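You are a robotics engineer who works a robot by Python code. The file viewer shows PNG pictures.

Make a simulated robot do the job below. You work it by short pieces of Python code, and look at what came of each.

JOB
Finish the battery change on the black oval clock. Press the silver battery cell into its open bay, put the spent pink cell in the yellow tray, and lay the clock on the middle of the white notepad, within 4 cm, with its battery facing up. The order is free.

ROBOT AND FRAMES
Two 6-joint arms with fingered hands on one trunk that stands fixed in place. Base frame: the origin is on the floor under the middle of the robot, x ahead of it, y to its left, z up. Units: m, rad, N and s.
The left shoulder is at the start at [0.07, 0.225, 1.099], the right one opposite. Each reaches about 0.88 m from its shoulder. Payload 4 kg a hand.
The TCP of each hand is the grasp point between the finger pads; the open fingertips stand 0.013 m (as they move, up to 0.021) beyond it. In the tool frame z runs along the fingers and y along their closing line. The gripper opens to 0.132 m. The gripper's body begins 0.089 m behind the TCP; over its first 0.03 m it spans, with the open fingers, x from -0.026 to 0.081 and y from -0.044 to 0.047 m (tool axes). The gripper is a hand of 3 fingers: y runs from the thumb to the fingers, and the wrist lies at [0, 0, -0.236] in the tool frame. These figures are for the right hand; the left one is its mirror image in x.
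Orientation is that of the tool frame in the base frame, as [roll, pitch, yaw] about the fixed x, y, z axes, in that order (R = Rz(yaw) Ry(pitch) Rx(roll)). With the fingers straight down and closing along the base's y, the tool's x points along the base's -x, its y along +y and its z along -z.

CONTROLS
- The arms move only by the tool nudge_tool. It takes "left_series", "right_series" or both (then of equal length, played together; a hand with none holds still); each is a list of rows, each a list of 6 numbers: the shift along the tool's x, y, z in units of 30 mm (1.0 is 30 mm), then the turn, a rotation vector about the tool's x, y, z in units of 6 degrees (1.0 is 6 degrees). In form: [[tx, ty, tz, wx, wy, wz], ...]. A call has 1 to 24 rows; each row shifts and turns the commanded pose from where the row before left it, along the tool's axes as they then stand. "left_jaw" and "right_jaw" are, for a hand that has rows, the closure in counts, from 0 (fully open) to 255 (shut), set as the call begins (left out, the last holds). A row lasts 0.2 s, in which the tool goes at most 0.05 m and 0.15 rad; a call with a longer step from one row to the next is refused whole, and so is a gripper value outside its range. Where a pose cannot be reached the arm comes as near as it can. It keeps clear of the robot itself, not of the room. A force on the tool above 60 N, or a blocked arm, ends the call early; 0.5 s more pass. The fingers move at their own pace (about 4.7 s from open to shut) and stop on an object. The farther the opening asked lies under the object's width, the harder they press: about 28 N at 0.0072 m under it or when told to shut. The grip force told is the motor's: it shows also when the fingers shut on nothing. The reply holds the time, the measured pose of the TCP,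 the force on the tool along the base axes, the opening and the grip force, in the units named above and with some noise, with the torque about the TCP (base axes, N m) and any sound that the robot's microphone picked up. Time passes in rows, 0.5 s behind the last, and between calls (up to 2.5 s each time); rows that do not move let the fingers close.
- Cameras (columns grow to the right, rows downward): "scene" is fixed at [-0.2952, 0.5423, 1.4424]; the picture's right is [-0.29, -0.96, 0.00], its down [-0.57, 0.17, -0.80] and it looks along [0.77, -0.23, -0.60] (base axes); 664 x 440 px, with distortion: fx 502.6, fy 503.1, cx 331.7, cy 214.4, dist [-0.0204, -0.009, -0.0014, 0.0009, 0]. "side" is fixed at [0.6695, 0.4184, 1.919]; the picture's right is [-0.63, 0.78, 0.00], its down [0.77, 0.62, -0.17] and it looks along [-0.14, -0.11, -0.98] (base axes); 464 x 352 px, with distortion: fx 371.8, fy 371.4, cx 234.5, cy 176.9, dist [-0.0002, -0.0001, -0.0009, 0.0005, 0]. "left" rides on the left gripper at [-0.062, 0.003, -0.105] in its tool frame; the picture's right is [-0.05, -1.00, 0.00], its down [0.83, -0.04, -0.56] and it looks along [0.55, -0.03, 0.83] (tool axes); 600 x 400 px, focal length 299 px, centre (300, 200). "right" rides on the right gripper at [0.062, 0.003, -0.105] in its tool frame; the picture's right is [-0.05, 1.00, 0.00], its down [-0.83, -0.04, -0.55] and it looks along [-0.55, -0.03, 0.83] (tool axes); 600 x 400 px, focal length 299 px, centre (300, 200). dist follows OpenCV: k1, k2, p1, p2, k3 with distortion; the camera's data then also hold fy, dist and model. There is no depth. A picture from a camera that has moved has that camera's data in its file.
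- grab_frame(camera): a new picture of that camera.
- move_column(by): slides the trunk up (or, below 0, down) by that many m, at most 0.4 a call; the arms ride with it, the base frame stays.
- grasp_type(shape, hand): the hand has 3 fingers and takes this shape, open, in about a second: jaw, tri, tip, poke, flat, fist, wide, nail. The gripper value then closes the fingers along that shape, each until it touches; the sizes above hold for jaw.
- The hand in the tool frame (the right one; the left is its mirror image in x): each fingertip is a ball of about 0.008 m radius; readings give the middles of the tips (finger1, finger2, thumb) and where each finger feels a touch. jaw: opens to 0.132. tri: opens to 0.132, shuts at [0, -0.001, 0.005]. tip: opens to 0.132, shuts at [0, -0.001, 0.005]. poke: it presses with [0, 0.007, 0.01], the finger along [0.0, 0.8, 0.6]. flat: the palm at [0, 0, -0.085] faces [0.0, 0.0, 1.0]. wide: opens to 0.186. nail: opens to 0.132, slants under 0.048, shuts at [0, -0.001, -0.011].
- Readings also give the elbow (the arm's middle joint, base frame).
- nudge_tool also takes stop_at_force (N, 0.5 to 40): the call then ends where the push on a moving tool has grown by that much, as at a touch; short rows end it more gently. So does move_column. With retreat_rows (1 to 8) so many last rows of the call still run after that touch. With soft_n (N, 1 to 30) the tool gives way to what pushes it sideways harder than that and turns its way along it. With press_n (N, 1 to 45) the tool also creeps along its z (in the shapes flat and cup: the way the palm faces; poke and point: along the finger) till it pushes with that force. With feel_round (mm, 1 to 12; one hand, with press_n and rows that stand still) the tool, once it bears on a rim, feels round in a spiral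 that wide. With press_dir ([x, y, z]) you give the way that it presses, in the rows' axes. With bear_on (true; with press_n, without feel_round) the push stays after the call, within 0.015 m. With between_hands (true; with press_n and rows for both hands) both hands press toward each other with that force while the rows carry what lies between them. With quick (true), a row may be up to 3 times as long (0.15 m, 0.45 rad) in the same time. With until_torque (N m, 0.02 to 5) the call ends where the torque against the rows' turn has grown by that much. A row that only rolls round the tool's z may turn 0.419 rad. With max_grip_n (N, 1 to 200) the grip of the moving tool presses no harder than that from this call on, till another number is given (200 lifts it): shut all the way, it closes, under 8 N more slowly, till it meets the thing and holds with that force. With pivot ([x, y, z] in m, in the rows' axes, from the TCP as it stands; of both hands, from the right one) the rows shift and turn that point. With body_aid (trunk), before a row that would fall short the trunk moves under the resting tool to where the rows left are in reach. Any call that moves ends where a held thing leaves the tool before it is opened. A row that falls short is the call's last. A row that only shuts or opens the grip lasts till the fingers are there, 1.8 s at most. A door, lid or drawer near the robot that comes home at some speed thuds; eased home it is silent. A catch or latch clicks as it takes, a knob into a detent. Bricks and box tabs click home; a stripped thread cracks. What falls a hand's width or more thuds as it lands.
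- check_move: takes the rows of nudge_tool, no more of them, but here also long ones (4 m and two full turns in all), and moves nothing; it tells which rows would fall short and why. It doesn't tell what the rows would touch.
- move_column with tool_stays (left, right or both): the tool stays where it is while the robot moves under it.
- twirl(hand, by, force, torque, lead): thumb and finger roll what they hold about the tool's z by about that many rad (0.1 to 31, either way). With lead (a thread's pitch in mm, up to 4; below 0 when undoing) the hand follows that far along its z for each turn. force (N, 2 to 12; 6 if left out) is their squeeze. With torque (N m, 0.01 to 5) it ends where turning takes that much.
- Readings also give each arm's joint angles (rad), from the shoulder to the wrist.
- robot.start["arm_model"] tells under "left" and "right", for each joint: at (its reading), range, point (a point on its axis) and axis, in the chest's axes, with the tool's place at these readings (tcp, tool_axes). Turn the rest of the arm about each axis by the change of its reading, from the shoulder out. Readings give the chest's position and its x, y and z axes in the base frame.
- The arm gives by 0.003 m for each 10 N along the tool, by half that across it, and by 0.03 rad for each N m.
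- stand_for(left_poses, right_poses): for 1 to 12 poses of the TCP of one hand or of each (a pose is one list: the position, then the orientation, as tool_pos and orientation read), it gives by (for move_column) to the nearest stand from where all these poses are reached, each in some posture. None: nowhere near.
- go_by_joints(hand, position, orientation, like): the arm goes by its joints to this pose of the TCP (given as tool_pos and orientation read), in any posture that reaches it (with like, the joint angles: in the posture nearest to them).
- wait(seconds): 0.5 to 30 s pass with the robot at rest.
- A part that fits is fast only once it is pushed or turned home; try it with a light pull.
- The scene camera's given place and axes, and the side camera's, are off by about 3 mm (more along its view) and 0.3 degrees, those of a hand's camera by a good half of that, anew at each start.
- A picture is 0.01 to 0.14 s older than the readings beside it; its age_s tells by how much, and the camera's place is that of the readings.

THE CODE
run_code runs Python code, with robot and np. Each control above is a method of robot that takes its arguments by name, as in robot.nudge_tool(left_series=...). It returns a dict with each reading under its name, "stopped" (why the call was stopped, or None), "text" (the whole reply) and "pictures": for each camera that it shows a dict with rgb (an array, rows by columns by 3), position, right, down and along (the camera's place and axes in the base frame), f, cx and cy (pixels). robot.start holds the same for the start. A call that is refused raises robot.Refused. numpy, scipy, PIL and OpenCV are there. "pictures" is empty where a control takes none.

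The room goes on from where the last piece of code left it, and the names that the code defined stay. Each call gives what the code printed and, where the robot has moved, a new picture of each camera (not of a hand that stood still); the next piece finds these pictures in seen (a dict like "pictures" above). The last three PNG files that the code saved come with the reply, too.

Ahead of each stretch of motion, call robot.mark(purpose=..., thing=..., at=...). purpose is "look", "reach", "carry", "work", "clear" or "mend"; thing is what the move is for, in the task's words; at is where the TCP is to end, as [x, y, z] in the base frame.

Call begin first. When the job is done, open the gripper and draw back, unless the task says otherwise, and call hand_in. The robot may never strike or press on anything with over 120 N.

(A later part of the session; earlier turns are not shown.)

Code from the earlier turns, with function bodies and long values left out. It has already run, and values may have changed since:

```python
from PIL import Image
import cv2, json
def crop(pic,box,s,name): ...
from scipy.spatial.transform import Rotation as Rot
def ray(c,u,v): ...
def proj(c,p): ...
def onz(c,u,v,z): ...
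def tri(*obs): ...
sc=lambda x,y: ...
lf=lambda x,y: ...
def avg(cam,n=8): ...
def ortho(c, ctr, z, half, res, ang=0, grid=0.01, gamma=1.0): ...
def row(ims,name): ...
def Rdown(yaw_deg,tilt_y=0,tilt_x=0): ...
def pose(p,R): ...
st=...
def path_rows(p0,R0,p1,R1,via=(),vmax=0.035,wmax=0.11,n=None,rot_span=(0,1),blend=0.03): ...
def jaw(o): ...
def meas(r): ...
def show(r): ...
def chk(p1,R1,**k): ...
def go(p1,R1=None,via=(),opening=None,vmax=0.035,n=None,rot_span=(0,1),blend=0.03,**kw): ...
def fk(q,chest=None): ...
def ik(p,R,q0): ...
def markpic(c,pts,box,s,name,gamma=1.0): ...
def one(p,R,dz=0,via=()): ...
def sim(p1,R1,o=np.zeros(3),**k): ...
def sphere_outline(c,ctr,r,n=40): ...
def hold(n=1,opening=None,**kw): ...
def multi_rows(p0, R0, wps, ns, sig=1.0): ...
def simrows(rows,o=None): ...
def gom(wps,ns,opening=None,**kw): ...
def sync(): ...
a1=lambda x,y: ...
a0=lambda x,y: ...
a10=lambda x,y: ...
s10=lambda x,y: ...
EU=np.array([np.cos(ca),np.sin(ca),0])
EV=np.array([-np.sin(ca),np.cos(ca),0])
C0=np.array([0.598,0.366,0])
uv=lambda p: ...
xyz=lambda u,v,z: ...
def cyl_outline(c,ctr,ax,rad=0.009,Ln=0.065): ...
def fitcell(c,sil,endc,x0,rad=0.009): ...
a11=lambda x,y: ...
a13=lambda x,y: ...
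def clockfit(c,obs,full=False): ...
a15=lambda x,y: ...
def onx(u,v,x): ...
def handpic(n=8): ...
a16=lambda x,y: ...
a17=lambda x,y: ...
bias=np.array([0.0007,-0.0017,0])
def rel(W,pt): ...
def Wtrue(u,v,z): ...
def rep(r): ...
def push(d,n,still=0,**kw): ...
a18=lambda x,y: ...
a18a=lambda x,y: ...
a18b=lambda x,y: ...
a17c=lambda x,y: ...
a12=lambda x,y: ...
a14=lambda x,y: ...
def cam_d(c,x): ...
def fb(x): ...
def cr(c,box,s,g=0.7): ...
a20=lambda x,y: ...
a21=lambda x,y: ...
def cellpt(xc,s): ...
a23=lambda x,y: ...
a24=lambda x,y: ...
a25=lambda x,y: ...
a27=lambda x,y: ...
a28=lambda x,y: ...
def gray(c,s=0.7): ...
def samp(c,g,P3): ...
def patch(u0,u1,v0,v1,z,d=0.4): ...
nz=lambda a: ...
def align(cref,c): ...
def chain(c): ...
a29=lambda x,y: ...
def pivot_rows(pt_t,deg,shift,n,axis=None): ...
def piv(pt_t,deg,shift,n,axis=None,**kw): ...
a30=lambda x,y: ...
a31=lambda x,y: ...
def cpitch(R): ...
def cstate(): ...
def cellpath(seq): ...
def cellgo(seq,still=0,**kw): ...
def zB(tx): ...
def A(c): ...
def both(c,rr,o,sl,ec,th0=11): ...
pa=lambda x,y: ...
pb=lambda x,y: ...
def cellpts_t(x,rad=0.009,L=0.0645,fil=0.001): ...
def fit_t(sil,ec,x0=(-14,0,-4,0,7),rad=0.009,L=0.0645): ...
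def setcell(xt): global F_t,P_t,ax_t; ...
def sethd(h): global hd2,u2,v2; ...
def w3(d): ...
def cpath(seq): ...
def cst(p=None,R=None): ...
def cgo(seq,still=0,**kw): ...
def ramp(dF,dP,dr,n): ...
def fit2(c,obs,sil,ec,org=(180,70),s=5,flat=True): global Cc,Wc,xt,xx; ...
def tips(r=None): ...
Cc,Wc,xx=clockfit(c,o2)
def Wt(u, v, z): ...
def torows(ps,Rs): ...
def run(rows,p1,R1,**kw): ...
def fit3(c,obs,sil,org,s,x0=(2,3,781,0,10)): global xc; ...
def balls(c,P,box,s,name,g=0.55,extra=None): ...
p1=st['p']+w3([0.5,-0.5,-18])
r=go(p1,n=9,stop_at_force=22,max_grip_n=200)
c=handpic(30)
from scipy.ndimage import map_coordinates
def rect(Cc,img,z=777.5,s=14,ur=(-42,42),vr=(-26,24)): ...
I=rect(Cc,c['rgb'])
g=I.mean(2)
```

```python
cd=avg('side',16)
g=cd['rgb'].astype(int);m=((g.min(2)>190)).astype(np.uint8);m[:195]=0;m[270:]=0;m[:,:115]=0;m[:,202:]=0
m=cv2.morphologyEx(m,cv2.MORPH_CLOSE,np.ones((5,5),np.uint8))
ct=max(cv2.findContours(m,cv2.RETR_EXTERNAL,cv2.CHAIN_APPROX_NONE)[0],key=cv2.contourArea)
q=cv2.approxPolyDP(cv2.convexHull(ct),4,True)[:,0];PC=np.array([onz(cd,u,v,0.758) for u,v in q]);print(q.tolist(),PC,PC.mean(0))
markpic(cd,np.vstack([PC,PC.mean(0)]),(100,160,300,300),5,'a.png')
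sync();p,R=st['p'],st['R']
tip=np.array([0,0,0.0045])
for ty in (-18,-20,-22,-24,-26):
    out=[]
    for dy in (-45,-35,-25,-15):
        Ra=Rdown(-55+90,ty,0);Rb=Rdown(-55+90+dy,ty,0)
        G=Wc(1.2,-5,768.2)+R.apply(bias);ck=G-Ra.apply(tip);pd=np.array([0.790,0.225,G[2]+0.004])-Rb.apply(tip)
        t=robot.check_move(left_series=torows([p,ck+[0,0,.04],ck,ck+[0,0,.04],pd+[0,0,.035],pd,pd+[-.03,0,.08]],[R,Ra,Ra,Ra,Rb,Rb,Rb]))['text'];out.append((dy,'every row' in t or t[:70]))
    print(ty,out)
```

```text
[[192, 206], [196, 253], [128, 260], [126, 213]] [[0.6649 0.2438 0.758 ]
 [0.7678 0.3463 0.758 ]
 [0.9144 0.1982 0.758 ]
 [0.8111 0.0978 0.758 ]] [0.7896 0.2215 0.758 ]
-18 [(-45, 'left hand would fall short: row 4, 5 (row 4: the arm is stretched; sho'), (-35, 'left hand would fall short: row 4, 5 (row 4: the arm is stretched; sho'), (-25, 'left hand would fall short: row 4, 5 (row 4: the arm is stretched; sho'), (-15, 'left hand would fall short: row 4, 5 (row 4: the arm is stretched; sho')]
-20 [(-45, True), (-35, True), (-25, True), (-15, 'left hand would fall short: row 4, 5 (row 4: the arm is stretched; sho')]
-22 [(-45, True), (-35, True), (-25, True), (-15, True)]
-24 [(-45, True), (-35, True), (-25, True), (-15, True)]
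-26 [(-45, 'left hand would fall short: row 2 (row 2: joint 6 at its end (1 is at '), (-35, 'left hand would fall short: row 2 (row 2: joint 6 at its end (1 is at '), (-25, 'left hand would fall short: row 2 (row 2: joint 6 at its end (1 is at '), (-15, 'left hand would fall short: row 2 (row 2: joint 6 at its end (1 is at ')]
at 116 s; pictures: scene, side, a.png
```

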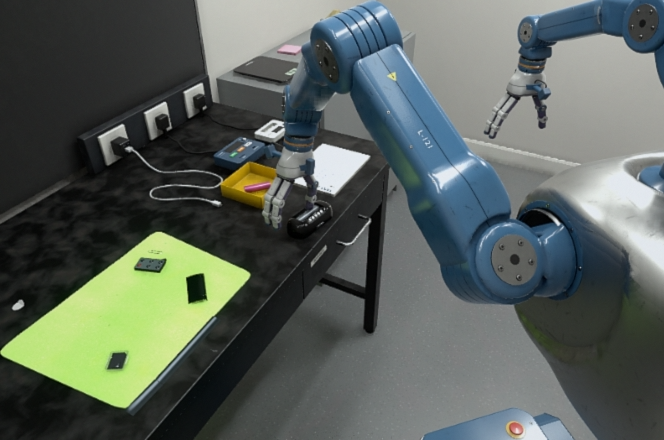

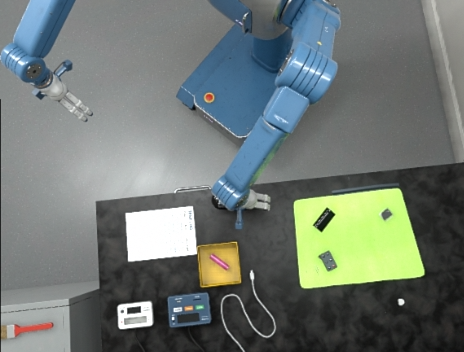

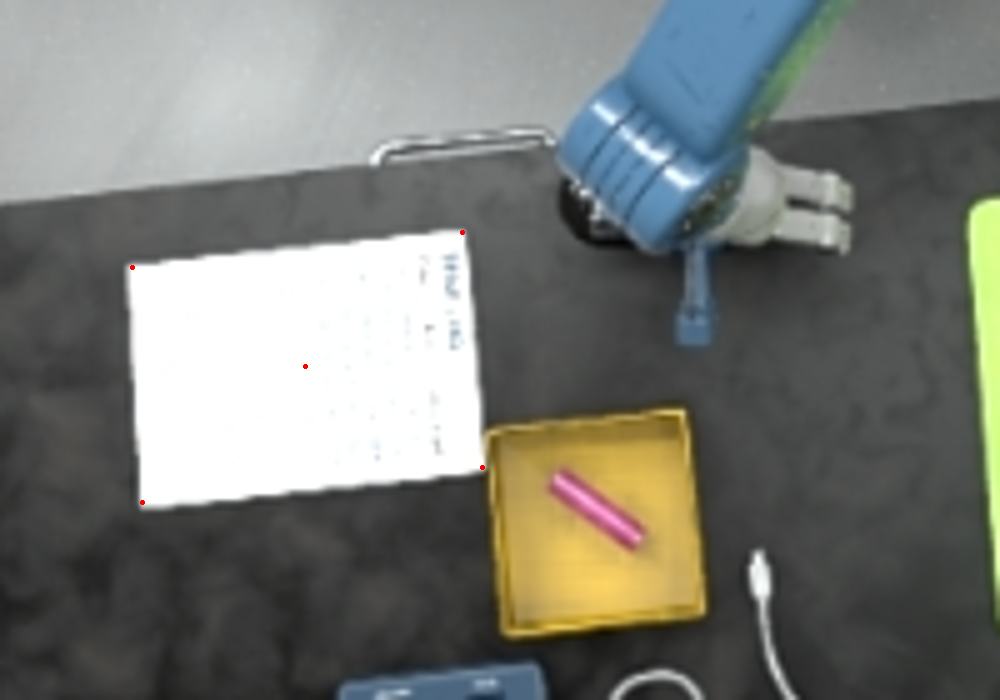

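```python
sync();p,R=st['p'],st['R']
pc=p-np.array([1.7,-1.1,6.9])/1000;Rcm=Rot.from_rotvec(np.radians([-0.8,-1.34,0])).inv()*R
Ra=Rdown(-54.8+90,-22,0);G=Wc(1.5,-5,768.3)+R.apply(bias);ck=G-Ra.apply(tip)
sh=[0,0,0.02,0.10,0.25,0.45,0.65,0.82,0.93,0.985,1,1,1,1]
sr=[0,0,0.02,0.10,0.23,0.39,0.56,0.72,0.85,0.94,0.99,1,1,1]
zz=[0.7992,0.811,0.822,0.828,0.828,0.824,0.818,0.812,0.804,0.795,0.786,0.779,ck[2]+0.0012,ck[2]]
rv=(Rcm.inv()*Ra).as_rotvec();Rs=[Rcm*Rot.from_rotvec(rv*a) for a in sr];ps=[np.r_[pc[:2]+(ck-pc)[:2]*a,z] for a,z in zip(sh,zz)]
for i,(q,Q) in enumerate(zip(ps,Rs)):
    y=min(0.075,0.059+0.0028*i);print(rel(Wc,q+Q.apply(np.array([0,-y,.004])-bias)),rel(Wc,q+Q.apply(np.array([.012,y,.005])-bias)),rel(Wc,q+Q.apply(np.array([-.012,y,.005])-bias)))
rows=torows(ps,Rs);t=robot.check_move(left_series=rows)['text'];print(t,ck);assert 'every row' in t
robot.mark(purpose='reach',thing='black oval clock',at=[float(x) for x in ck])
r=run(rows,ck,Ra,left_jaw=0);sync();tips()
c=handpic(16);cr(c,(100,80,500,320),3,0.55).save('a.png');cr(avg('scene',16),(270,170,360,250),11,0.6).save('b.png')
```

```text
[  7.9   1.9 781.2] [-107.7   -9.8  805.2] [-107.7   14.2  805.1]
[ 10.6   1.9 792.4] [-110.4   -9.8  817.6] [-110.4   14.2  817.5]
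[ 14.4   1.8 803.1] [-112.2  -10.   828.8] [-112.2   14.   828.9]
[ 21.5   1.4 809.6] [-111.1  -10.7  833.9] [-111.    13.3  834.7]
[ 32.3   0.5 811. ] [-106.5  -12.   831.9] [-106.3   11.9  833.9]
[ 45.6  -0.8 809. ] [-99.4 -13.5 825.1] [-99.2  10.2 828.6]
[ 58.1  -2.3 805.5] [-91.5 -14.8 815.9] [-91.2   8.6 821. ]
[ 67.   -3.7 802. ] [-82.9 -15.7 806.7] [-82.6   7.4 813.2]
[ 72.8  -4.7 796.2] [-77.3 -16.  796.1] [-77.1   6.8 803.8]
[ 75.7  -5.3 788.6] [-74.4 -15.9 785.3] [-74.3   6.5 793.8]
[ 76.5  -5.5 780.4] [-73.6 -15.7 775.4] [-73.5   6.6 784.3]
[ 76.5  -5.6 773.6] [-73.6 -15.6 768.2] [-73.5   6.6 777.2]
[ 76.5  -5.6 769.9] [-73.6 -15.6 764.5] [-73.5   6.6 773.5]
[ 76.5  -5.6 768.7] [-73.6 -15.6 763.3] [-73.5   6.6 772.3]
every row is in reach
left fingertips at the last pose, as now bent (base frame): [[0.557, 0.384, 0.774], [0.538, 0.372, 0.764], [0.614, 0.284, 0.77]] [0.5781 0.33   0.7741]
t 118.7 stopped None pos [0.5793 0.3298 0.7745] err mm [ 1.2 -0.2  0.4] rot err deg [0.2  0.42 0.35]
   left_orientation: [3.134, 0.38, -2.524]
   left_force: [0.5, 0.9, 0.4]
   left_wrist_torque: [-0.02, -0.03, 0.01]
   left_opening: 0.1313
   left_grasp_force: 0.1
   left_fingertips: [[-0.0117, 0.0735, 0.0055], [0.012, 0.074, 0.0045], [-0.0003, -0.0758, 0.0039]]
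   left_joint angles: [2.454, 0.215, 0.0, 1.892, -1.091, -0.374, 3.023]
   left_elbow: [0.2935, 0.2926, 1.2526]
   left joints allow a turn about the tool's z of: [5.934, 0.0]
   trunk travel left (down, up): [-0.563, 0.277]
   chest position: [0.0204, 0.0001, 1.0281]
f1 ball [-71.2   6.9 772.6]
f2 ball [-71.7 -15.5 764.7]
th ball [ 78.1  -4.1 768.8]
touch []
TCP [  2.3  -5.9 772.8] F uvz [-0.44  0.93  0.4 ] T uvz [ 0.013 -0.034  0.01 ]
at 119 s; pictures: scene, left, side, a.png, b.png
```

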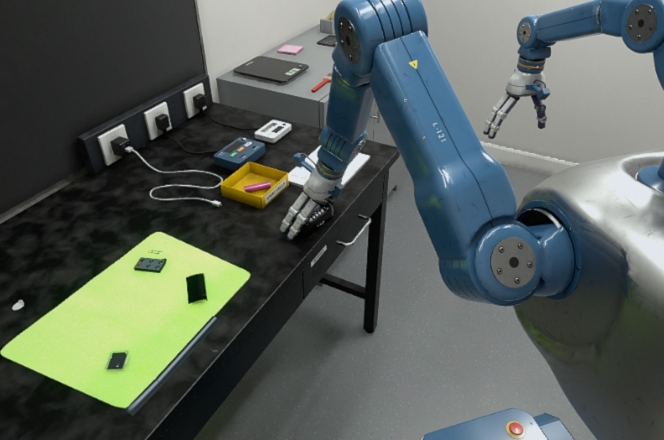

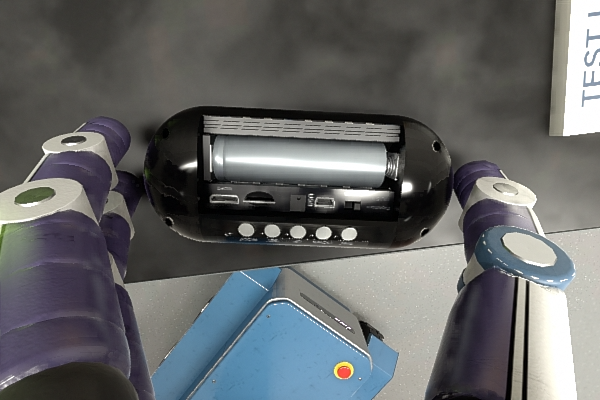

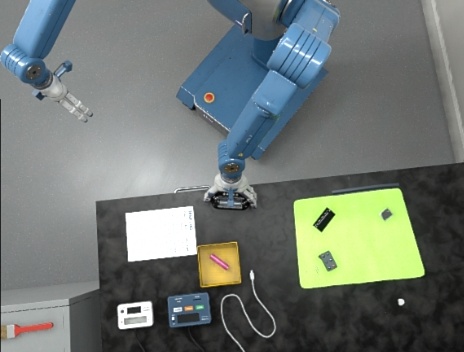

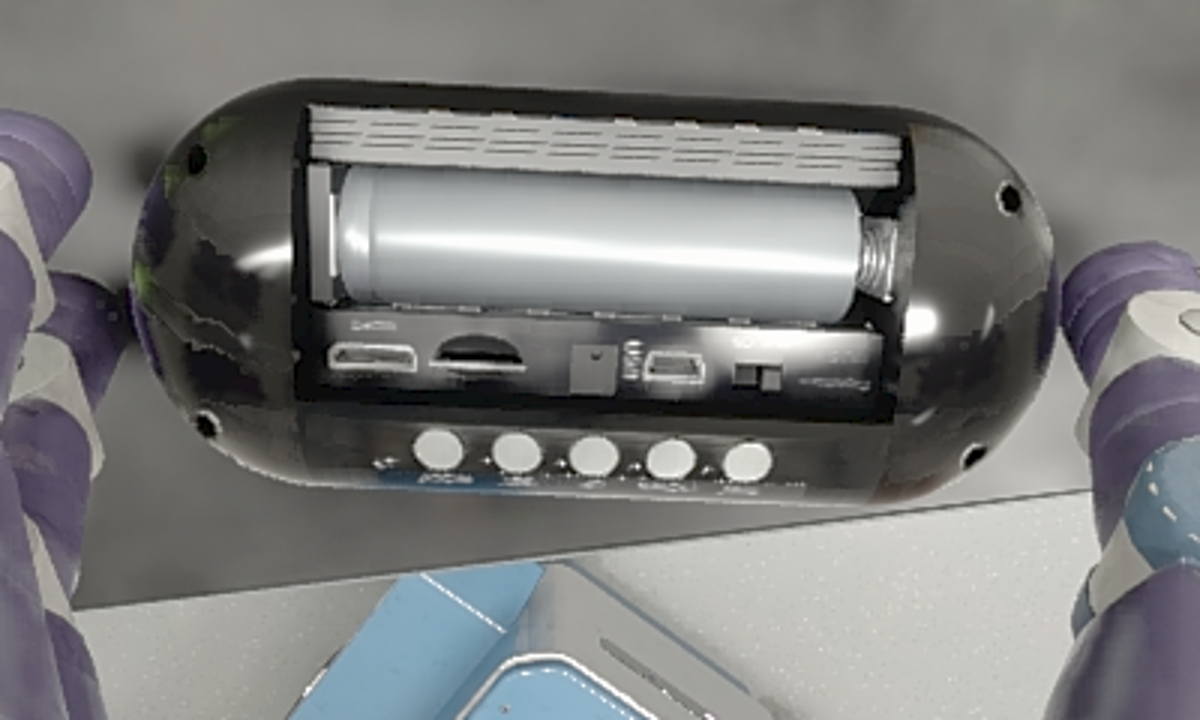

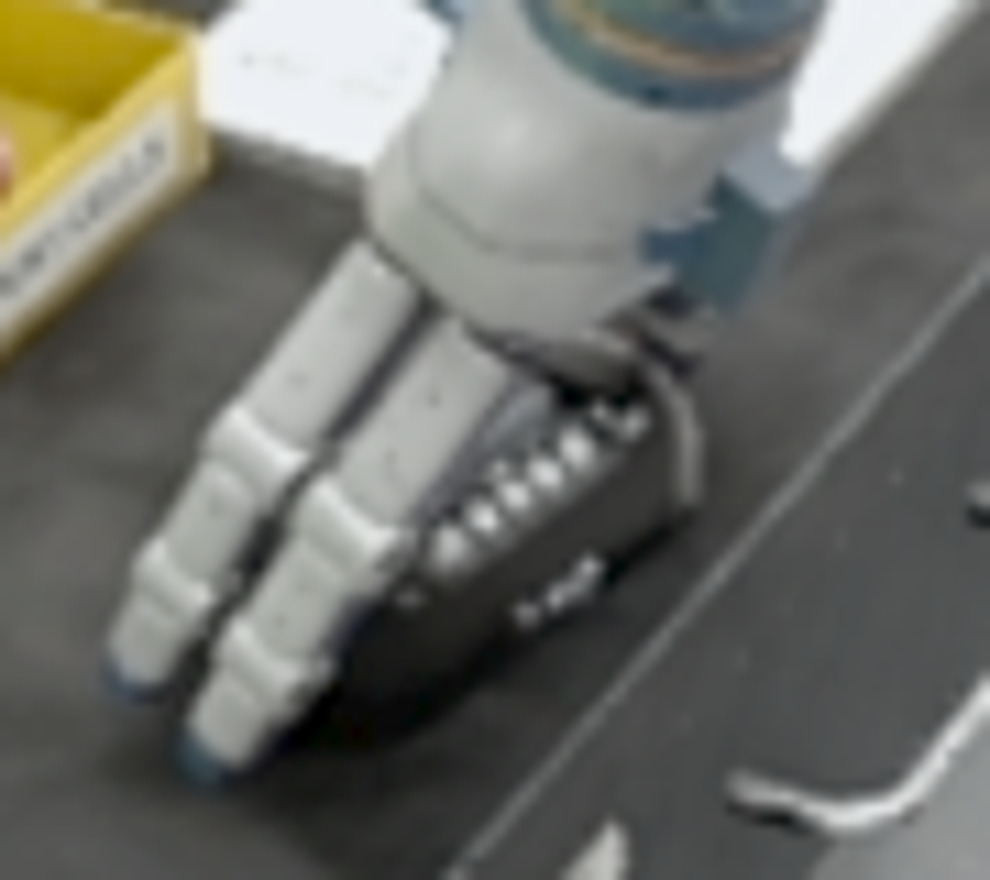

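```python
c9=c
o9=fit2(c,dict(b1=(747,461),b2=(670,459),b3=(593,456),b4=(516,453),b5=(439,451),corner=(295,400),farR=(207,424),farL=(196,159),scrL=(1010,198),scrR=(975,457),usb=(674,365),usb2=(373,357)),None,None,(100,80),3)
tips()
print([rel(Wc,onz(c,100+x/3-.5,80+y/3-.5,0.7745)) for x,y in [(131,275),(1060,300),(600,92),(600,498)]])
```

```text
clock du,dv,yaw,dz,roll,pitch [  7.98 -35.15 -16.69   2.12   0.33   0.68] res 1.67
clock du,dv,yaw,dz,roll,pitch [  7.99 -35.21 -16.55   2.08] res 1.99
{'b1': (np.float64(-0.1), np.float64(0.5)), 'b2': (np.float64(-0.2), np.float64(0.1)), 'b3': (np.float64(-0.2), np.float64(0.2)), 'b4': (np.float64(-0.4), np.float64(0.1)), 'b5': (np.float64(-1.1), np.float64(-0.6)), 'corner': (np.float64(-0.8), np.float64(0.6)), 'farR': (np.float64(2.0), np.float64(0.3)), 'farL': (np.float64(1.2), np.float64(-1.0)), 'scrL': (np.float64(0.8), np.float64(-0.9)), 'scrR': (np.float64(-0.3), np.float64(-0.8)), 'usb': (np.float64(-0.1), np.float64(1.2)), 'usb2': (np.float64(-1.1), np.float64(0.5))}
heading -54.5 centre [0.5805 0.3293 0.7701]
f1 ball [-75.4   8.2 772.4]
f2 ball [-75.9 -14.1 764.6]
th ball [ 73.9  -2.7 768.6]
touch []
TCP [ -1.8  -4.6 772.7] F uvz [-0.44  0.93  0.4 ] T uvz [ 0.013 -0.034  0.01 ]
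[array([-62.5,  -3.8, 772.4]), array([ 62.4,  -1.2, 772.4]), array([ -1.3,  22.7, 772.4]), array([  1.4, -32.3, 772.4])]
at 119 s; pictures: none, as the robot has not moved
```

```python
sync();p,R=st['p'],st['R'];p1=p+w3([2,-0.8,-1.2])
robot.mark(purpose='reach',thing='black oval clock',at=[float(x) for x in p1])
r=run(torows([p,(p+p1)/2,p1],[R,R,R])+[[0.]*6]*5,p1,R,left_jaw=jaw(0.098),max_grip_n=20);sync();tips()
c=handpic(12);cr(c,(100,80,500,320),3,0.55).save('a.png')
```

```text
t 120.2 stopped None pos [0.5793 0.3292 0.7736] err mm [-0.5  1.5  0.3] rot err deg [0.09 0.06 0.04]
   left_orientation: [3.132, 0.38, -2.524]
   left_force: [-0.5, 0.3, 1.2]
   left_mean force: [-0.17, 0.14, 2.04]
   left_wrist_torque: [0.01, 0.07, -0.01]
   left_opening: 0.1171
   left_grasp_force: 19.7
   left_fingertips: [[-0.0126, 0.0643, 0.0062], [0.0122, 0.0667, 0.0063], [0.0, -0.0672, 0.005]]
   left_touch: [[-0.0072, 0.0602, 0.0058], [0.0109, 0.0622, 0.0054], [0.0011, -0.0608, 0.0038]]
   left_joint angles: [2.452, 0.206, 0.0, 1.888, -1.079, -0.372, 3.018]
   left_elbow: [0.2947, 0.2894, 1.2549]
   left joints allow a turn about the tool's z of: [5.934, 0.0]
   trunk travel left (down, up): [-0.563, 0.277]
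   chest position: [0.0203, 0.0, 1.0281]
f1 ball [-65.7   8.9 771.3]
f2 ball [-68.1 -14.1 762. ]
th ball [ 65.8  -2.9 766.6]
touch [array([-61.6,   3.8, 769.6]), array([-63.6, -13.2, 763.3]), array([ 59.4,  -4.4, 767.3])]
TCP [ -1.4  -4.9 771.8] F uvz [-0.21 -0.06  2.04] T uvz [-0.051  0.049 -0.01 ]
at 120 s; pictures: scene, left, side, a.png
```

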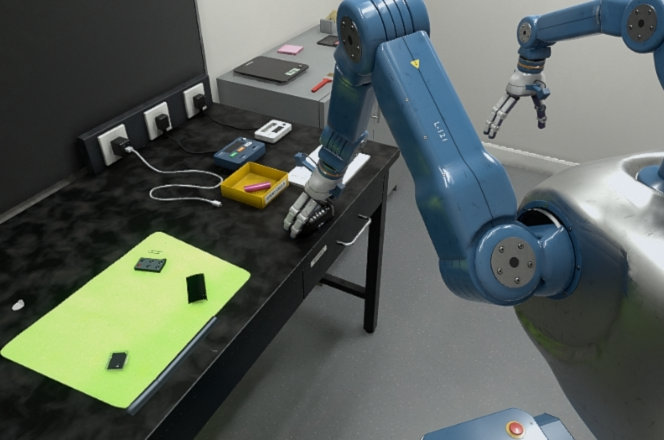

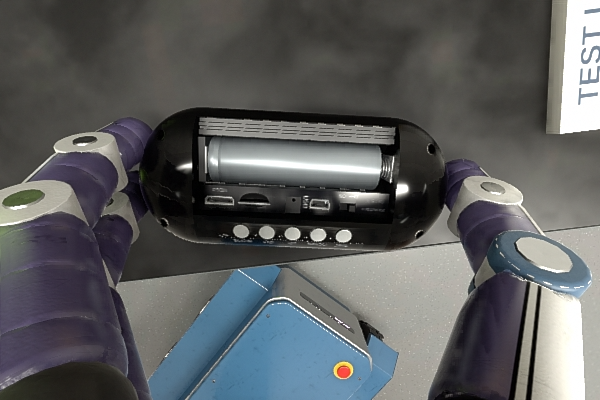

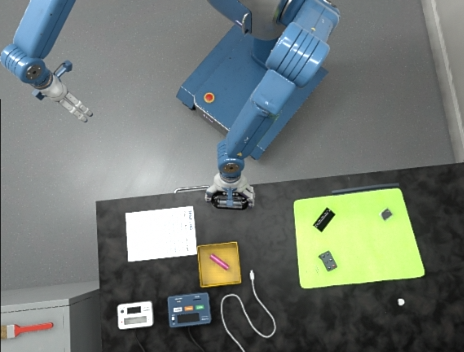

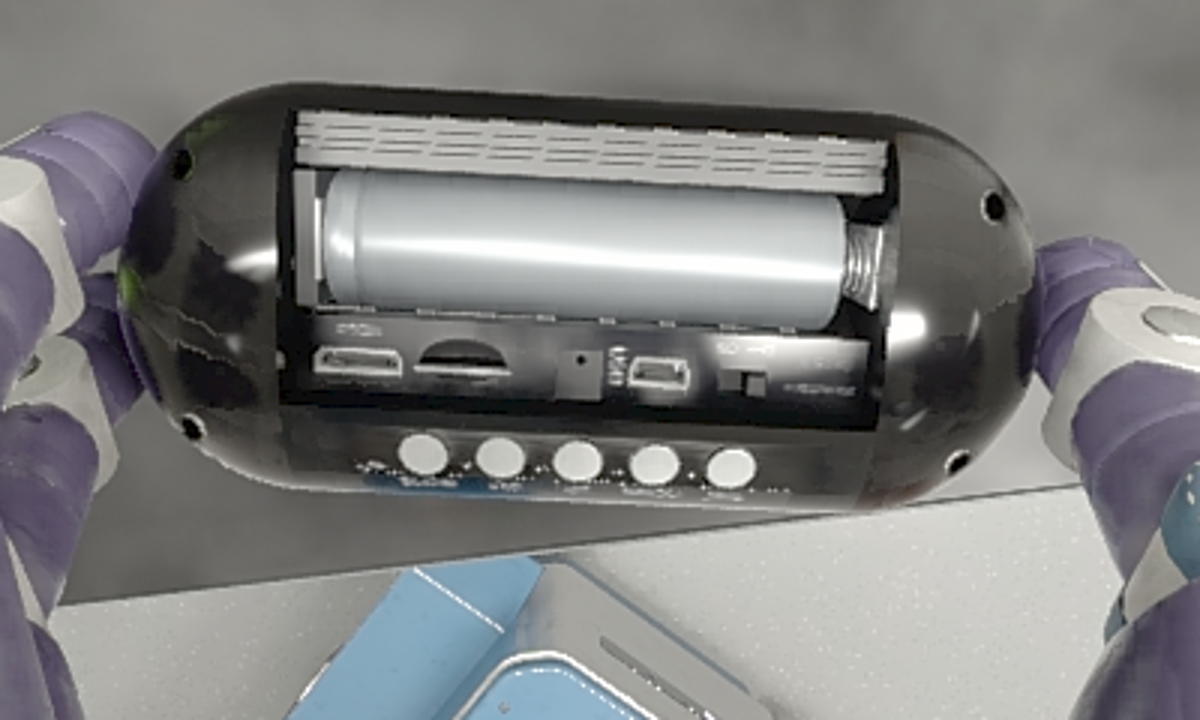

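```python
c10=c;sync();p,R=st['p'],st['R']
TR=np.array([onz(cd,u-.5,v-.5,0.785) for u,v in [(197.2,246),(237.8,241.4),(241.6,283.2),(200.4,287.6)]]);print(TR)
def bez(P,s): return (1-s)**2*P[0]+2*s*(1-s)*P[1]+s*s*P[2]
goal=np.array([0.790,0.220]);n=19
t_=np.clip((np.arange(n+1)-1.5)/(n-2.5),0,1);s=t_*t_*(3-2*t_)
dz=np.array([0,4,12,21,29,35,39,41,42,42,42,42,42,41,39,35,29,22,16,13])/1000
ps=[np.r_[bez([p[:2],np.array([0.70,0.235]),goal],a),p[2]+z] for a,z in zip(s,dz)];Rs=[Rot.from_euler('z',-25*a,degrees=True)*R for a in s]
for q,Q in list(zip(ps,Rs))[8:]:
    F=q+Q.apply([[-.012,.075,.006],[.012,.075,.006]]);print(q.round(3),[round(-cv2.pointPolygonTest((TR[:,:2]*1000).astype(np.float32),tuple(map(float,f[:2]*1000)),True)-9) for f in F],(F[:,2]-.01).round(3))
rows=torows(ps,Rs);print(robot.check_move(left_series=rows+torows([ps[-1],ps[-1]-[0,0,.012]],[Rs[-1]]*2))['text'])
```

```text
[[0.7472 0.3354 0.785 ]
 [0.6601 0.4216 0.785 ]
 [0.7479 0.5067 0.785 ]
 [0.8339 0.4201 0.785 ]]
[0.659 0.274 0.816] [61, 82] [0.805 0.796]
[0.678 0.263 0.816] [53, 74] [0.805 0.796]
[0.697 0.252 0.816] [44, 64] [0.805 0.796]
[0.716 0.243 0.816] [35, 55] [0.805 0.796]
[0.733 0.236 0.816] [25, 45] [0.805 0.796]
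[0.749 0.23  0.815] [21, 36] [0.804 0.795]
[0.763 0.226 0.813] [26, 31] [0.802 0.793]
[0.774 0.223 0.809] [34, 32] [0.798 0.789]
[0.783 0.221 0.803] [42, 35] [0.792 0.783]
[0.788 0.22  0.796] [47, 38] [0.785 0.776]
[0.79 0.22 0.79] [48, 39] [0.779 0.77 ]
[0.79  0.22  0.787] [48, 39] [0.776 0.767]
every row is in reach
left fingertips at the last pose, as now bent (base frame): [[0.792, 0.283, 0.775], [0.769, 0.282, 0.766], [0.804, 0.152, 0.771]]
at 120 s; pictures: scene, side
```

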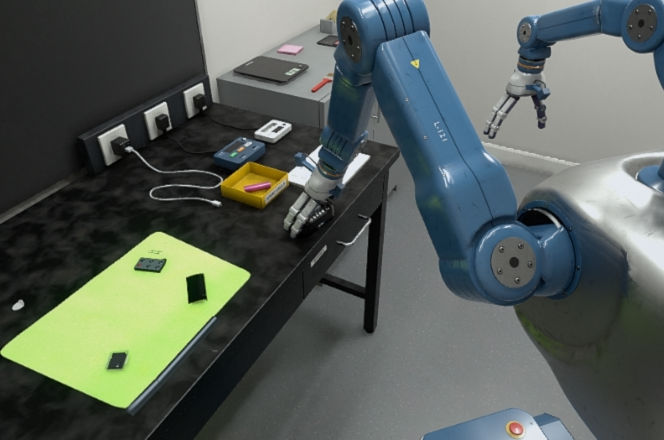

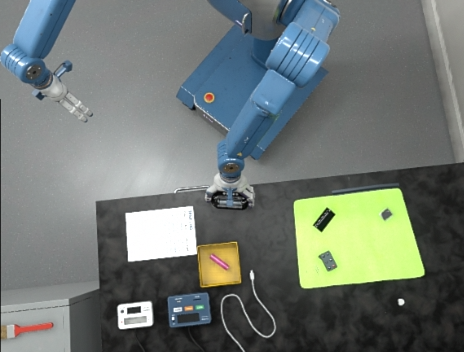

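```python
robot.mark(purpose='carry',thing='black oval clock',at=[0.790,0.220,float(p[2]+0.007)])
r=run(rows,ps[-1],Rs[-1])
if not r['stopped'] and r['left_opening']>0.11 and r['left_force'][2]<0.3:
    r=go(st['p']-[0,0,0.009],n=6,stop_at_force=3)
sync()
c=handpic(12);cr(c,(0,0,600,400),2,0.8).save('a.png');cr(avg('scene',16),(270,120,390,220),8,0.8).save('b.png');cr(avg('side',12),(100,160,300,300),5,0.8).save('c.png')
```

```text
t 124.5 stopped None pos [0.7908 0.2184 0.7886] err mm [ 0.8 -1.6  2. ] rot err deg [-0.01 -0.53 -0.08]
   left_orientation: [3.134, 0.389, -2.961]
   left_force: [0.1, -0.2, -0.9]
   left_wrist_torque: [-0.01, -0.03, -0.02]
   left_opening: 0.1168
   left_grasp_force: 19.6
   left_fingertips: [[-0.0126, 0.0643, 0.0062], [0.0122, 0.0667, 0.0063], [0.0, -0.0672, 0.005]]
   left_touch: [[-0.0082, 0.0589, 0.0064], [0.0117, 0.0617, 0.0065], [0.0016, -0.0611, 0.004]]
   left_joint angles: [1.948, -0.045, 0.0, 0.787, -0.112, -0.766, 1.862]
   left_elbow: [0.383, 0.2133, 1.1202]
   left joints allow a turn about the tool's z of: [4.712, -1.047]
   trunk travel left (down, up): [-0.563, 0.277]
   chest position: [0.0209, 0.0002, 1.0281]
t 126.2 stopped stopped in row 6 (left hand): the force on the tool changed by as much as was asked; the commanded pose now lies on the row's line, as far along as the tool got pos [0.7896 0.2184 0.7829] err mm [-0.4 -1.6  5.3] rot err deg [ 0.07 -0.39 -0.1 ]
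   left_orientation: [3.132, 0.387, -2.962]
   left_force: [-0.3, 0.0, -1.7]
   left_wrist_torque: [-0.03, 0.04, 0.0]
   left_opening: 0.1165
   left_grasp_force: 20.0
   left_fingertips: [[-0.0126, 0.0643, 0.0062], [0.0122, 0.0667, 0.0063], [0.0, -0.0672, 0.005]]
   left_touch: [[-0.0084, 0.0591, 0.0067], [0.0105, 0.0612, 0.0065], [0.001, -0.0602, 0.0034]]
   left_joint angles: [1.941, -0.044, 0.0, 0.796, -0.113, -0.752, 1.864]
   left_elbow: [0.3801, 0.2119, 1.1197]
   left joints allow a turn about the tool's z of: [4.712, -1.047]
   trunk travel left (down, up): [-0.563, 0.277]
   chest position: [0.0206, 0.0001, 1.0281]
   stopped in row 6 (left hand): the force on the tool changed by as much as was asked; the commanded pose now lies on the row's line, as far along as the tool got
at 126 s; pictures: scene, left, side, a.png, b.png, c.png
```

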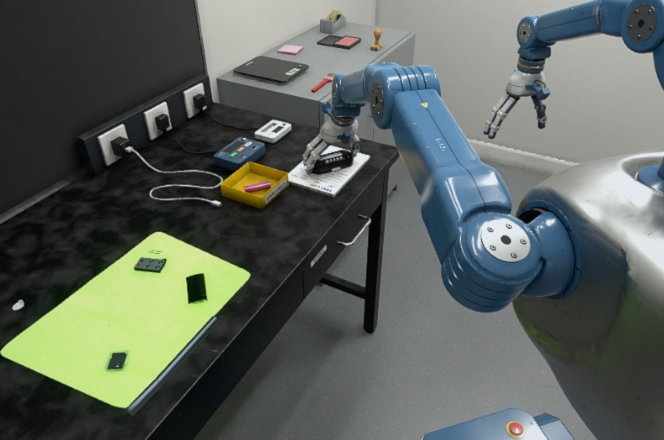

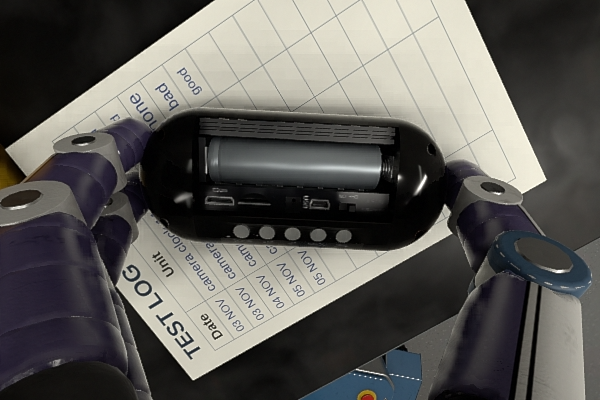

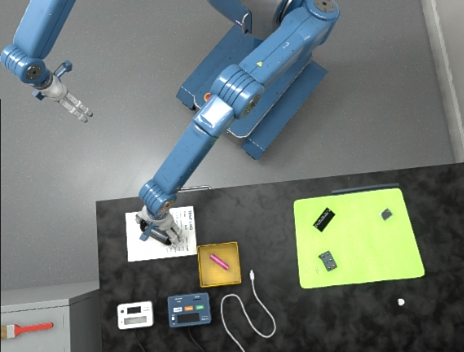

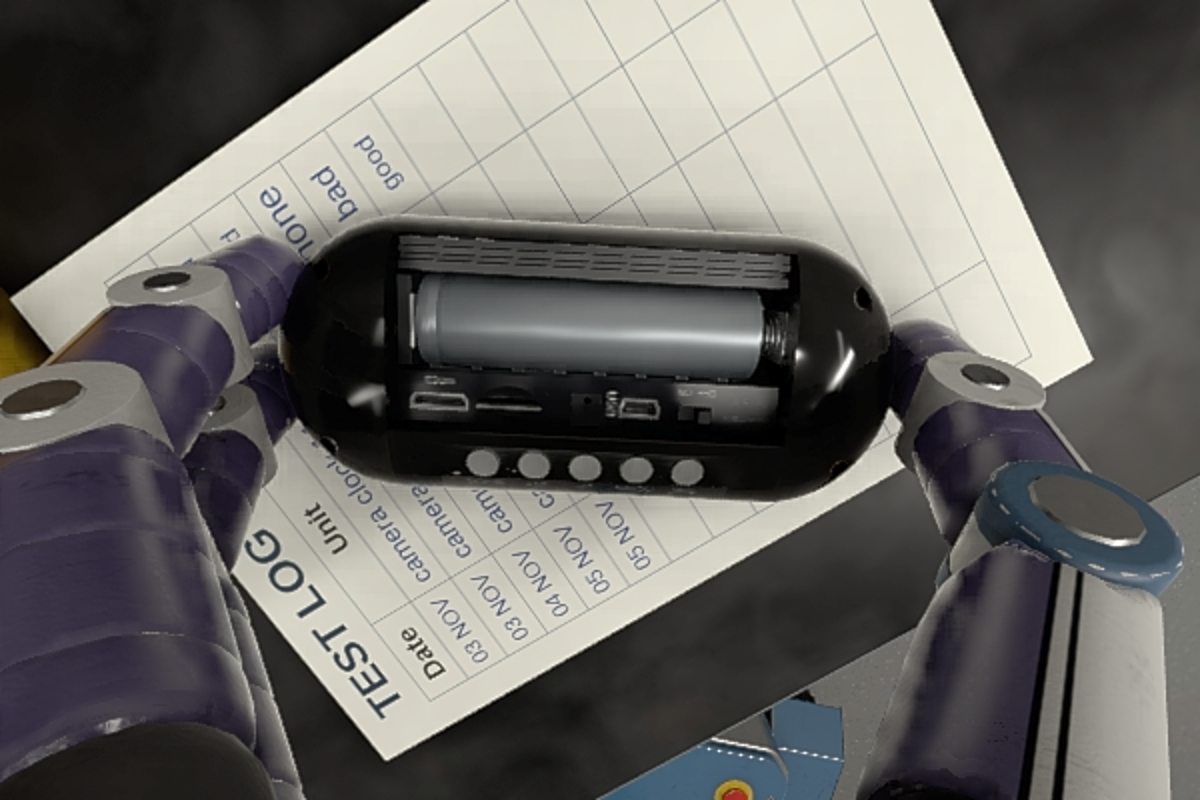

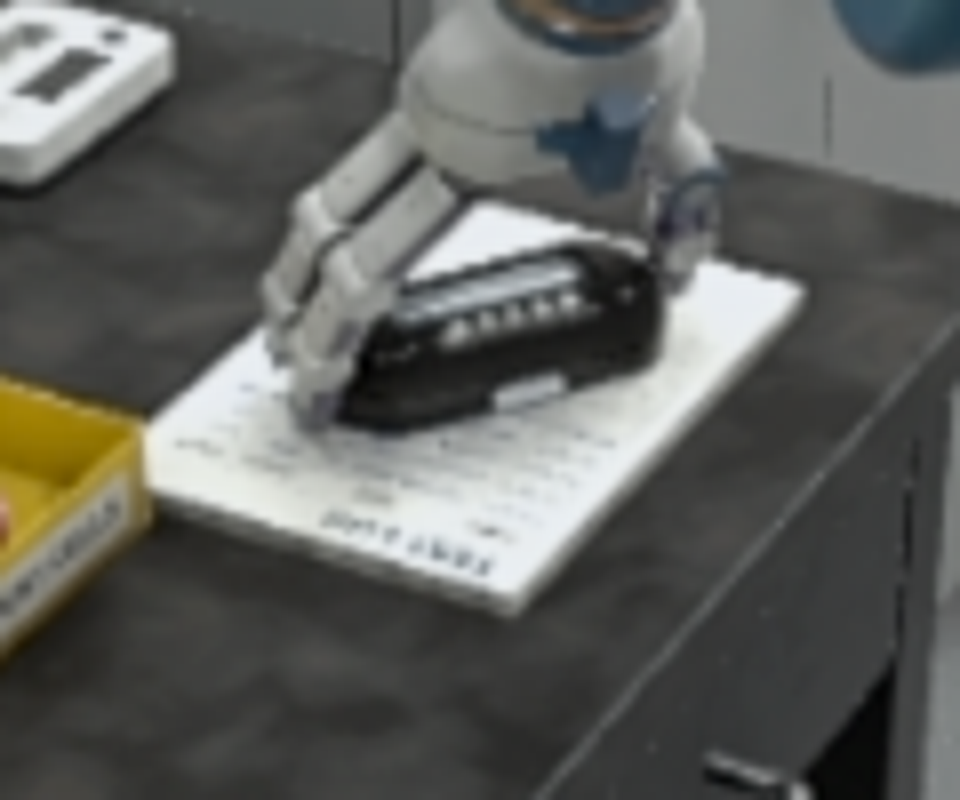

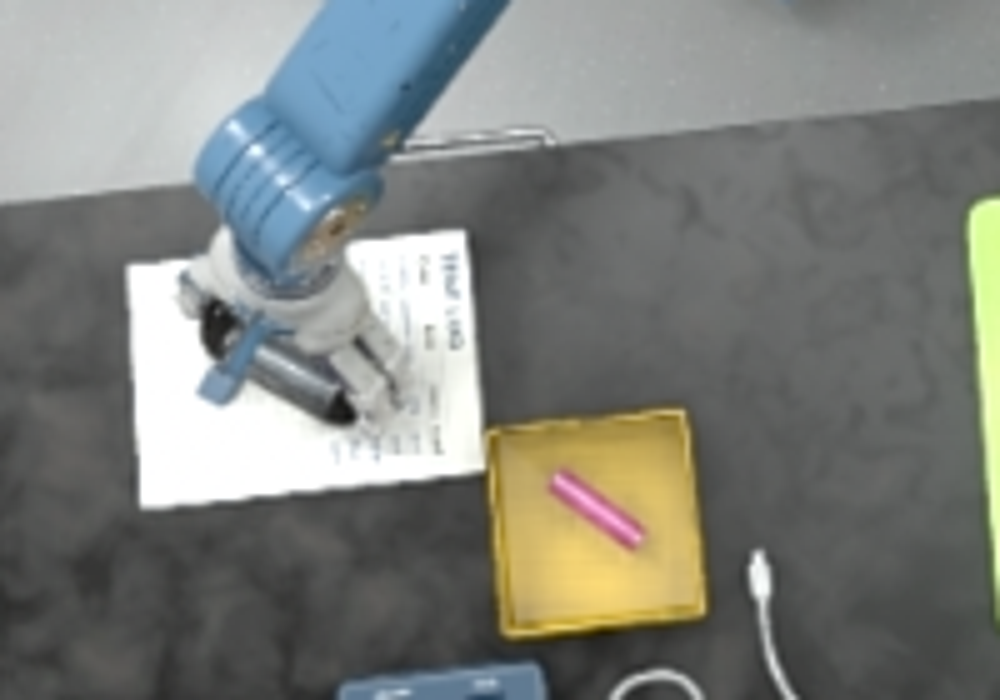

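```python
r=go(st['p']-[0,0,0.0018],n=2);sync();p,R=st['p'],st['R']
if r['left_force'][2]>-0.6:
    pe=np.array([0.69,0.222,0.92]);P=[p,p+R.apply([0,0,-0.09]),pe]
    t_=np.linspace(0,1,11);s=t_*t_*(3-2*t_);ps=[p]*4+[bez(P,a) for a in s];rows=torows(ps,[R]*len(ps))
    t=robot.check_move(left_series=rows)['text'];assert 'every row' in t,t
    robot.mark(purpose='clear',thing='black oval clock',at=[float(x) for x in pe])
    r=run(rows,pe,R,left_jaw=0)
c=handpic(12);cr(c,(0,0,600,400),2,0.7).save('a.png');cs=avg('scene',16);cr(cs,(200,110,400,230),6,0.8).save('b.png');cd=avg('side',12);cr(cd,(100,160,300,300),5,0.8).save('c.png')
```

```text
t 126.7 stopped None pos [0.7892 0.2178 0.7809] err mm [-0.4 -0.6 -0.2] rot err deg [-0.02 -0.18 -0.02]
   left_orientation: [3.133, 0.39, -2.962]
   left_force: [-0.1, -0.2, 1.6]
   left_wrist_torque: [-0.02, 0.02, -0.02]
   left_opening: 0.1166
   left_grasp_force: 20.4
   left_fingertips: [[-0.0126, 0.0643, 0.0062], [0.0122, 0.0667, 0.0063], [0.0, -0.0672, 0.005]]
   left_touch: [[-0.0086, 0.0596, 0.006], [0.0116, 0.0622, 0.0063], [0.0009, -0.0608, 0.0042]]
   left_joint angles: [1.944, -0.044, 0.0, 0.805, -0.113, -0.745, 1.866]
   left_elbow: [0.3825, 0.2088, 1.1186]
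   left joints allow a turn about the tool's z of: [4.712, -1.047]
   trunk travel left (down, up): [-0.563, 0.277]
   chest position: [0.0203, 0.0001, 1.0282]
t 130.5 stopped None pos [0.6887 0.222  0.9194] err mm [-1.3  0.  -0.6] rot err deg [ 0.02 -0.11  0.  ]
   left_orientation: [3.133, 0.392, -2.962]
   left_force: [1.0, 0.0, 1.3]
   left_wrist_torque: [-0.01, 0.02, 0.0]
   left_opening: 0.1318
   left_grasp_force: 0.0
   left_fingertips: [[-0.0124, 0.0745, 0.0048], [0.0121, 0.0753, 0.0056], [0.0001, -0.0754, 0.0044]]
   left_joint angles: [2.506, -0.052, 0.0, 1.421, -0.079, -0.689, 1.841]
   left_elbow: [0.2853, 0.2069, 1.2715]
   left joints allow a turn about the tool's z of: [4.712, -1.047]
   trunk travel left (down, up): [-0.563, 0.277]
   chest position: [0.0204, 0.0001, 1.0281]
at 131 s; pictures: scene, left, side, a.png, b.png, c.png
```

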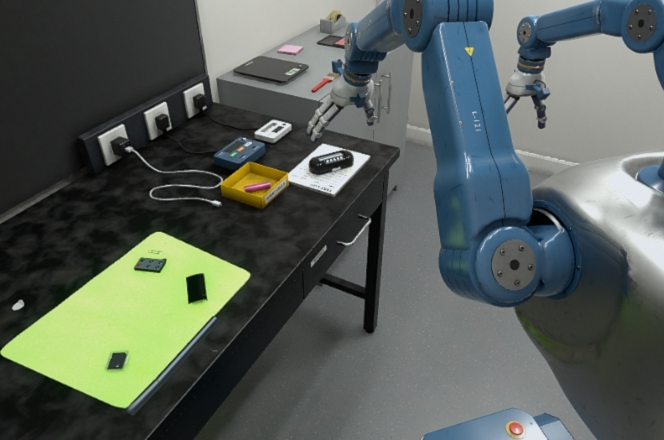

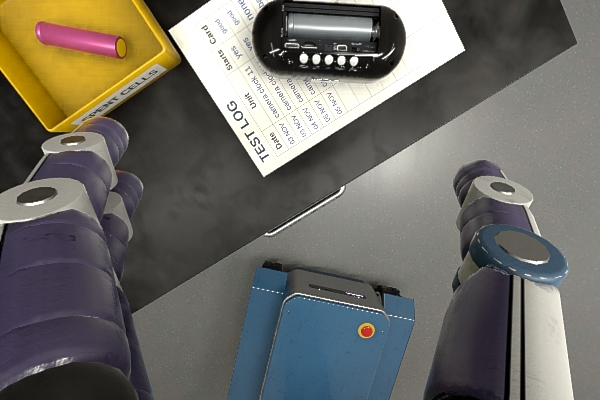

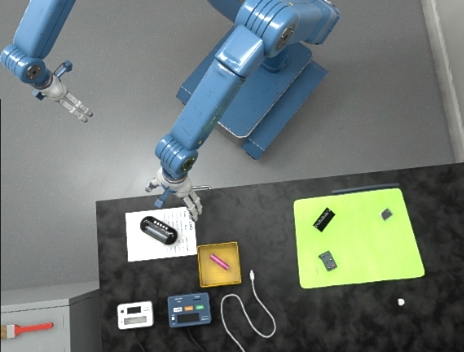

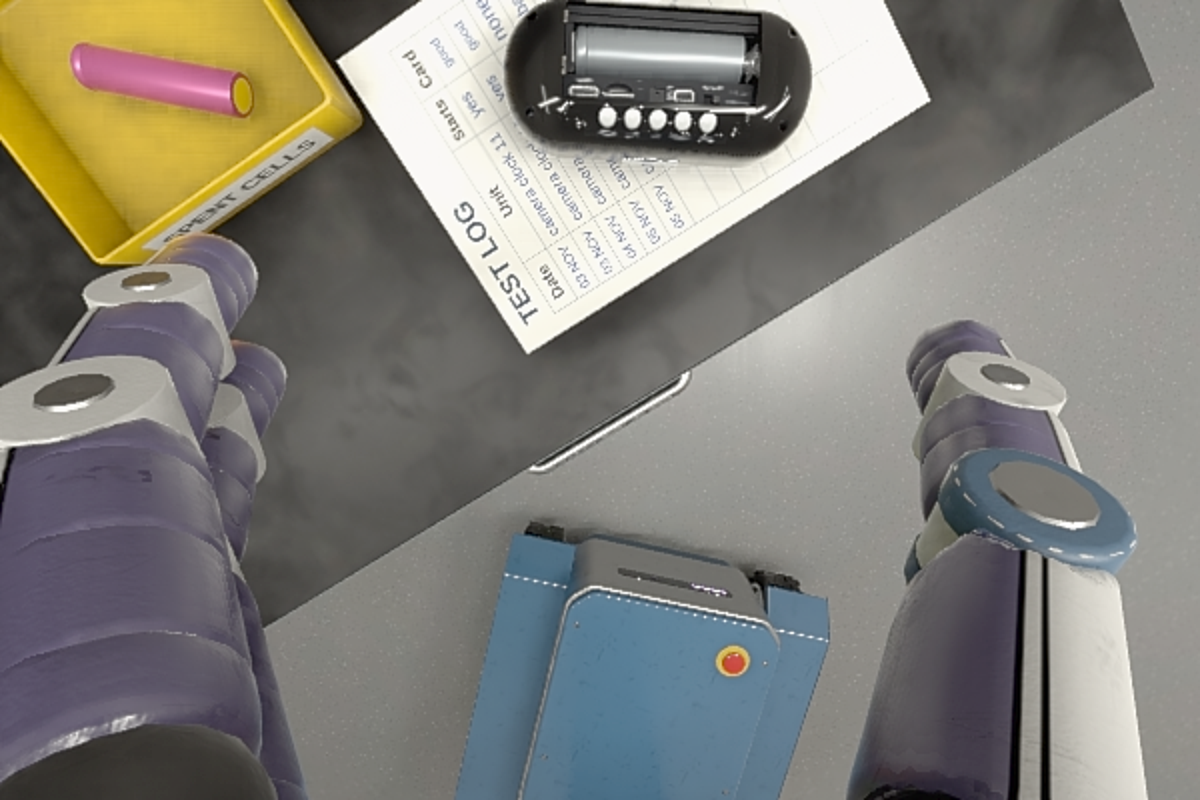

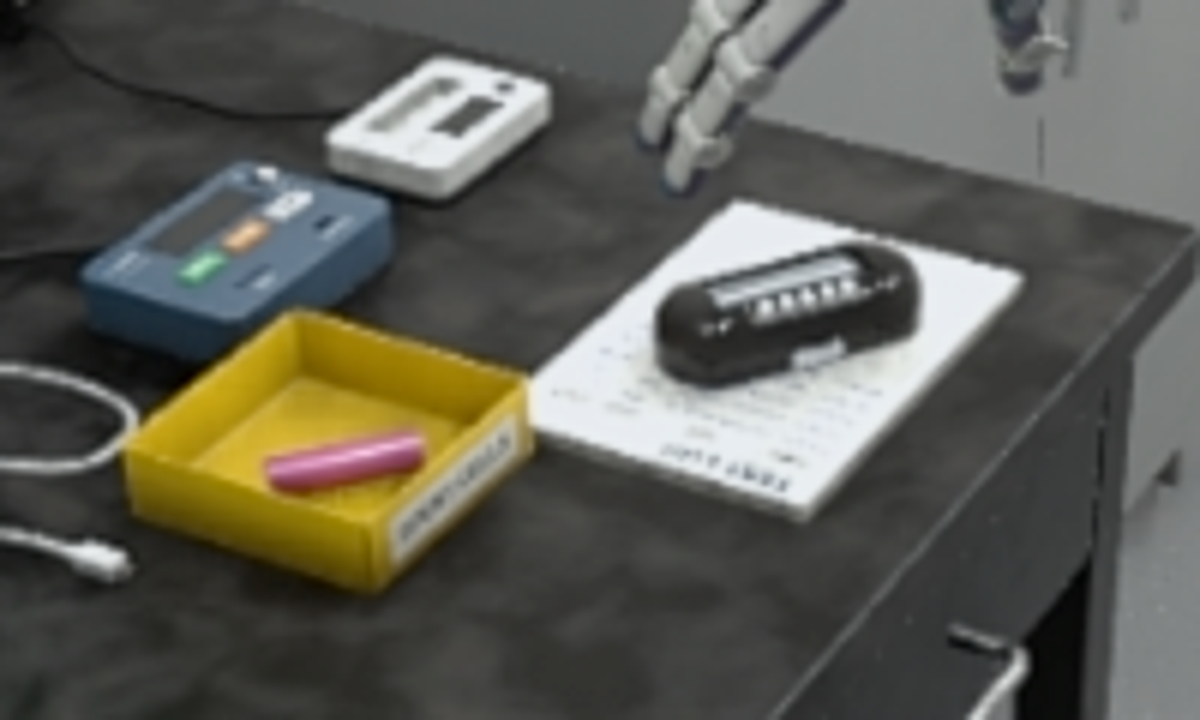

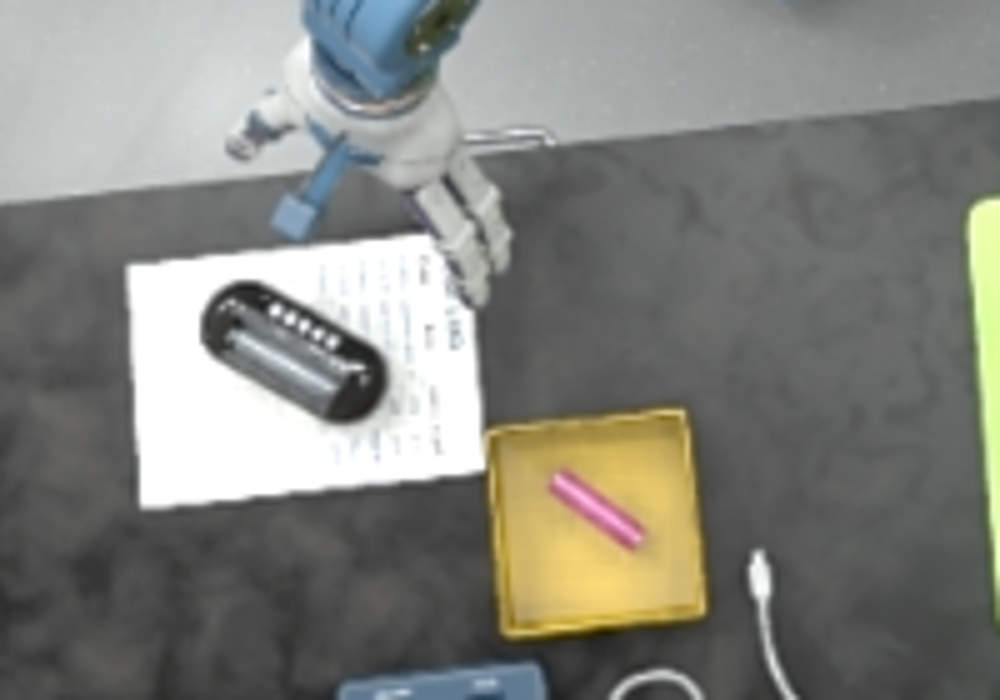

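```python
cc=onz(cd,100+294/5-.5,160+352/5-.5,0.775);print('clock',cc,'pad',PC.mean(0),'offset mm',np.linalg.norm((cc-PC.mean(0))[:2])*1000)
s0=robot.start['pictures']
im=Image.new('RGB',(1328,792));im.paste(Image.fromarray(s0['scene']['rgb']),(0,0));im.paste(Image.fromarray(cs['rgb']),(664,0));im.paste(Image.fromarray(s0['side']['rgb']),(0,440));im.paste(Image.fromarray(cd['rgb']),(664,440));im.save('a.png')
cr(c,(245,0,415,90),7,0.6).save('b.png')
```

```text
clock [0.7856 0.2135 0.775 ] pad [0.7896 0.2215 0.758 ] offset mm 8.971750523292366
at 131 s; pictures: a.png, b.png
```

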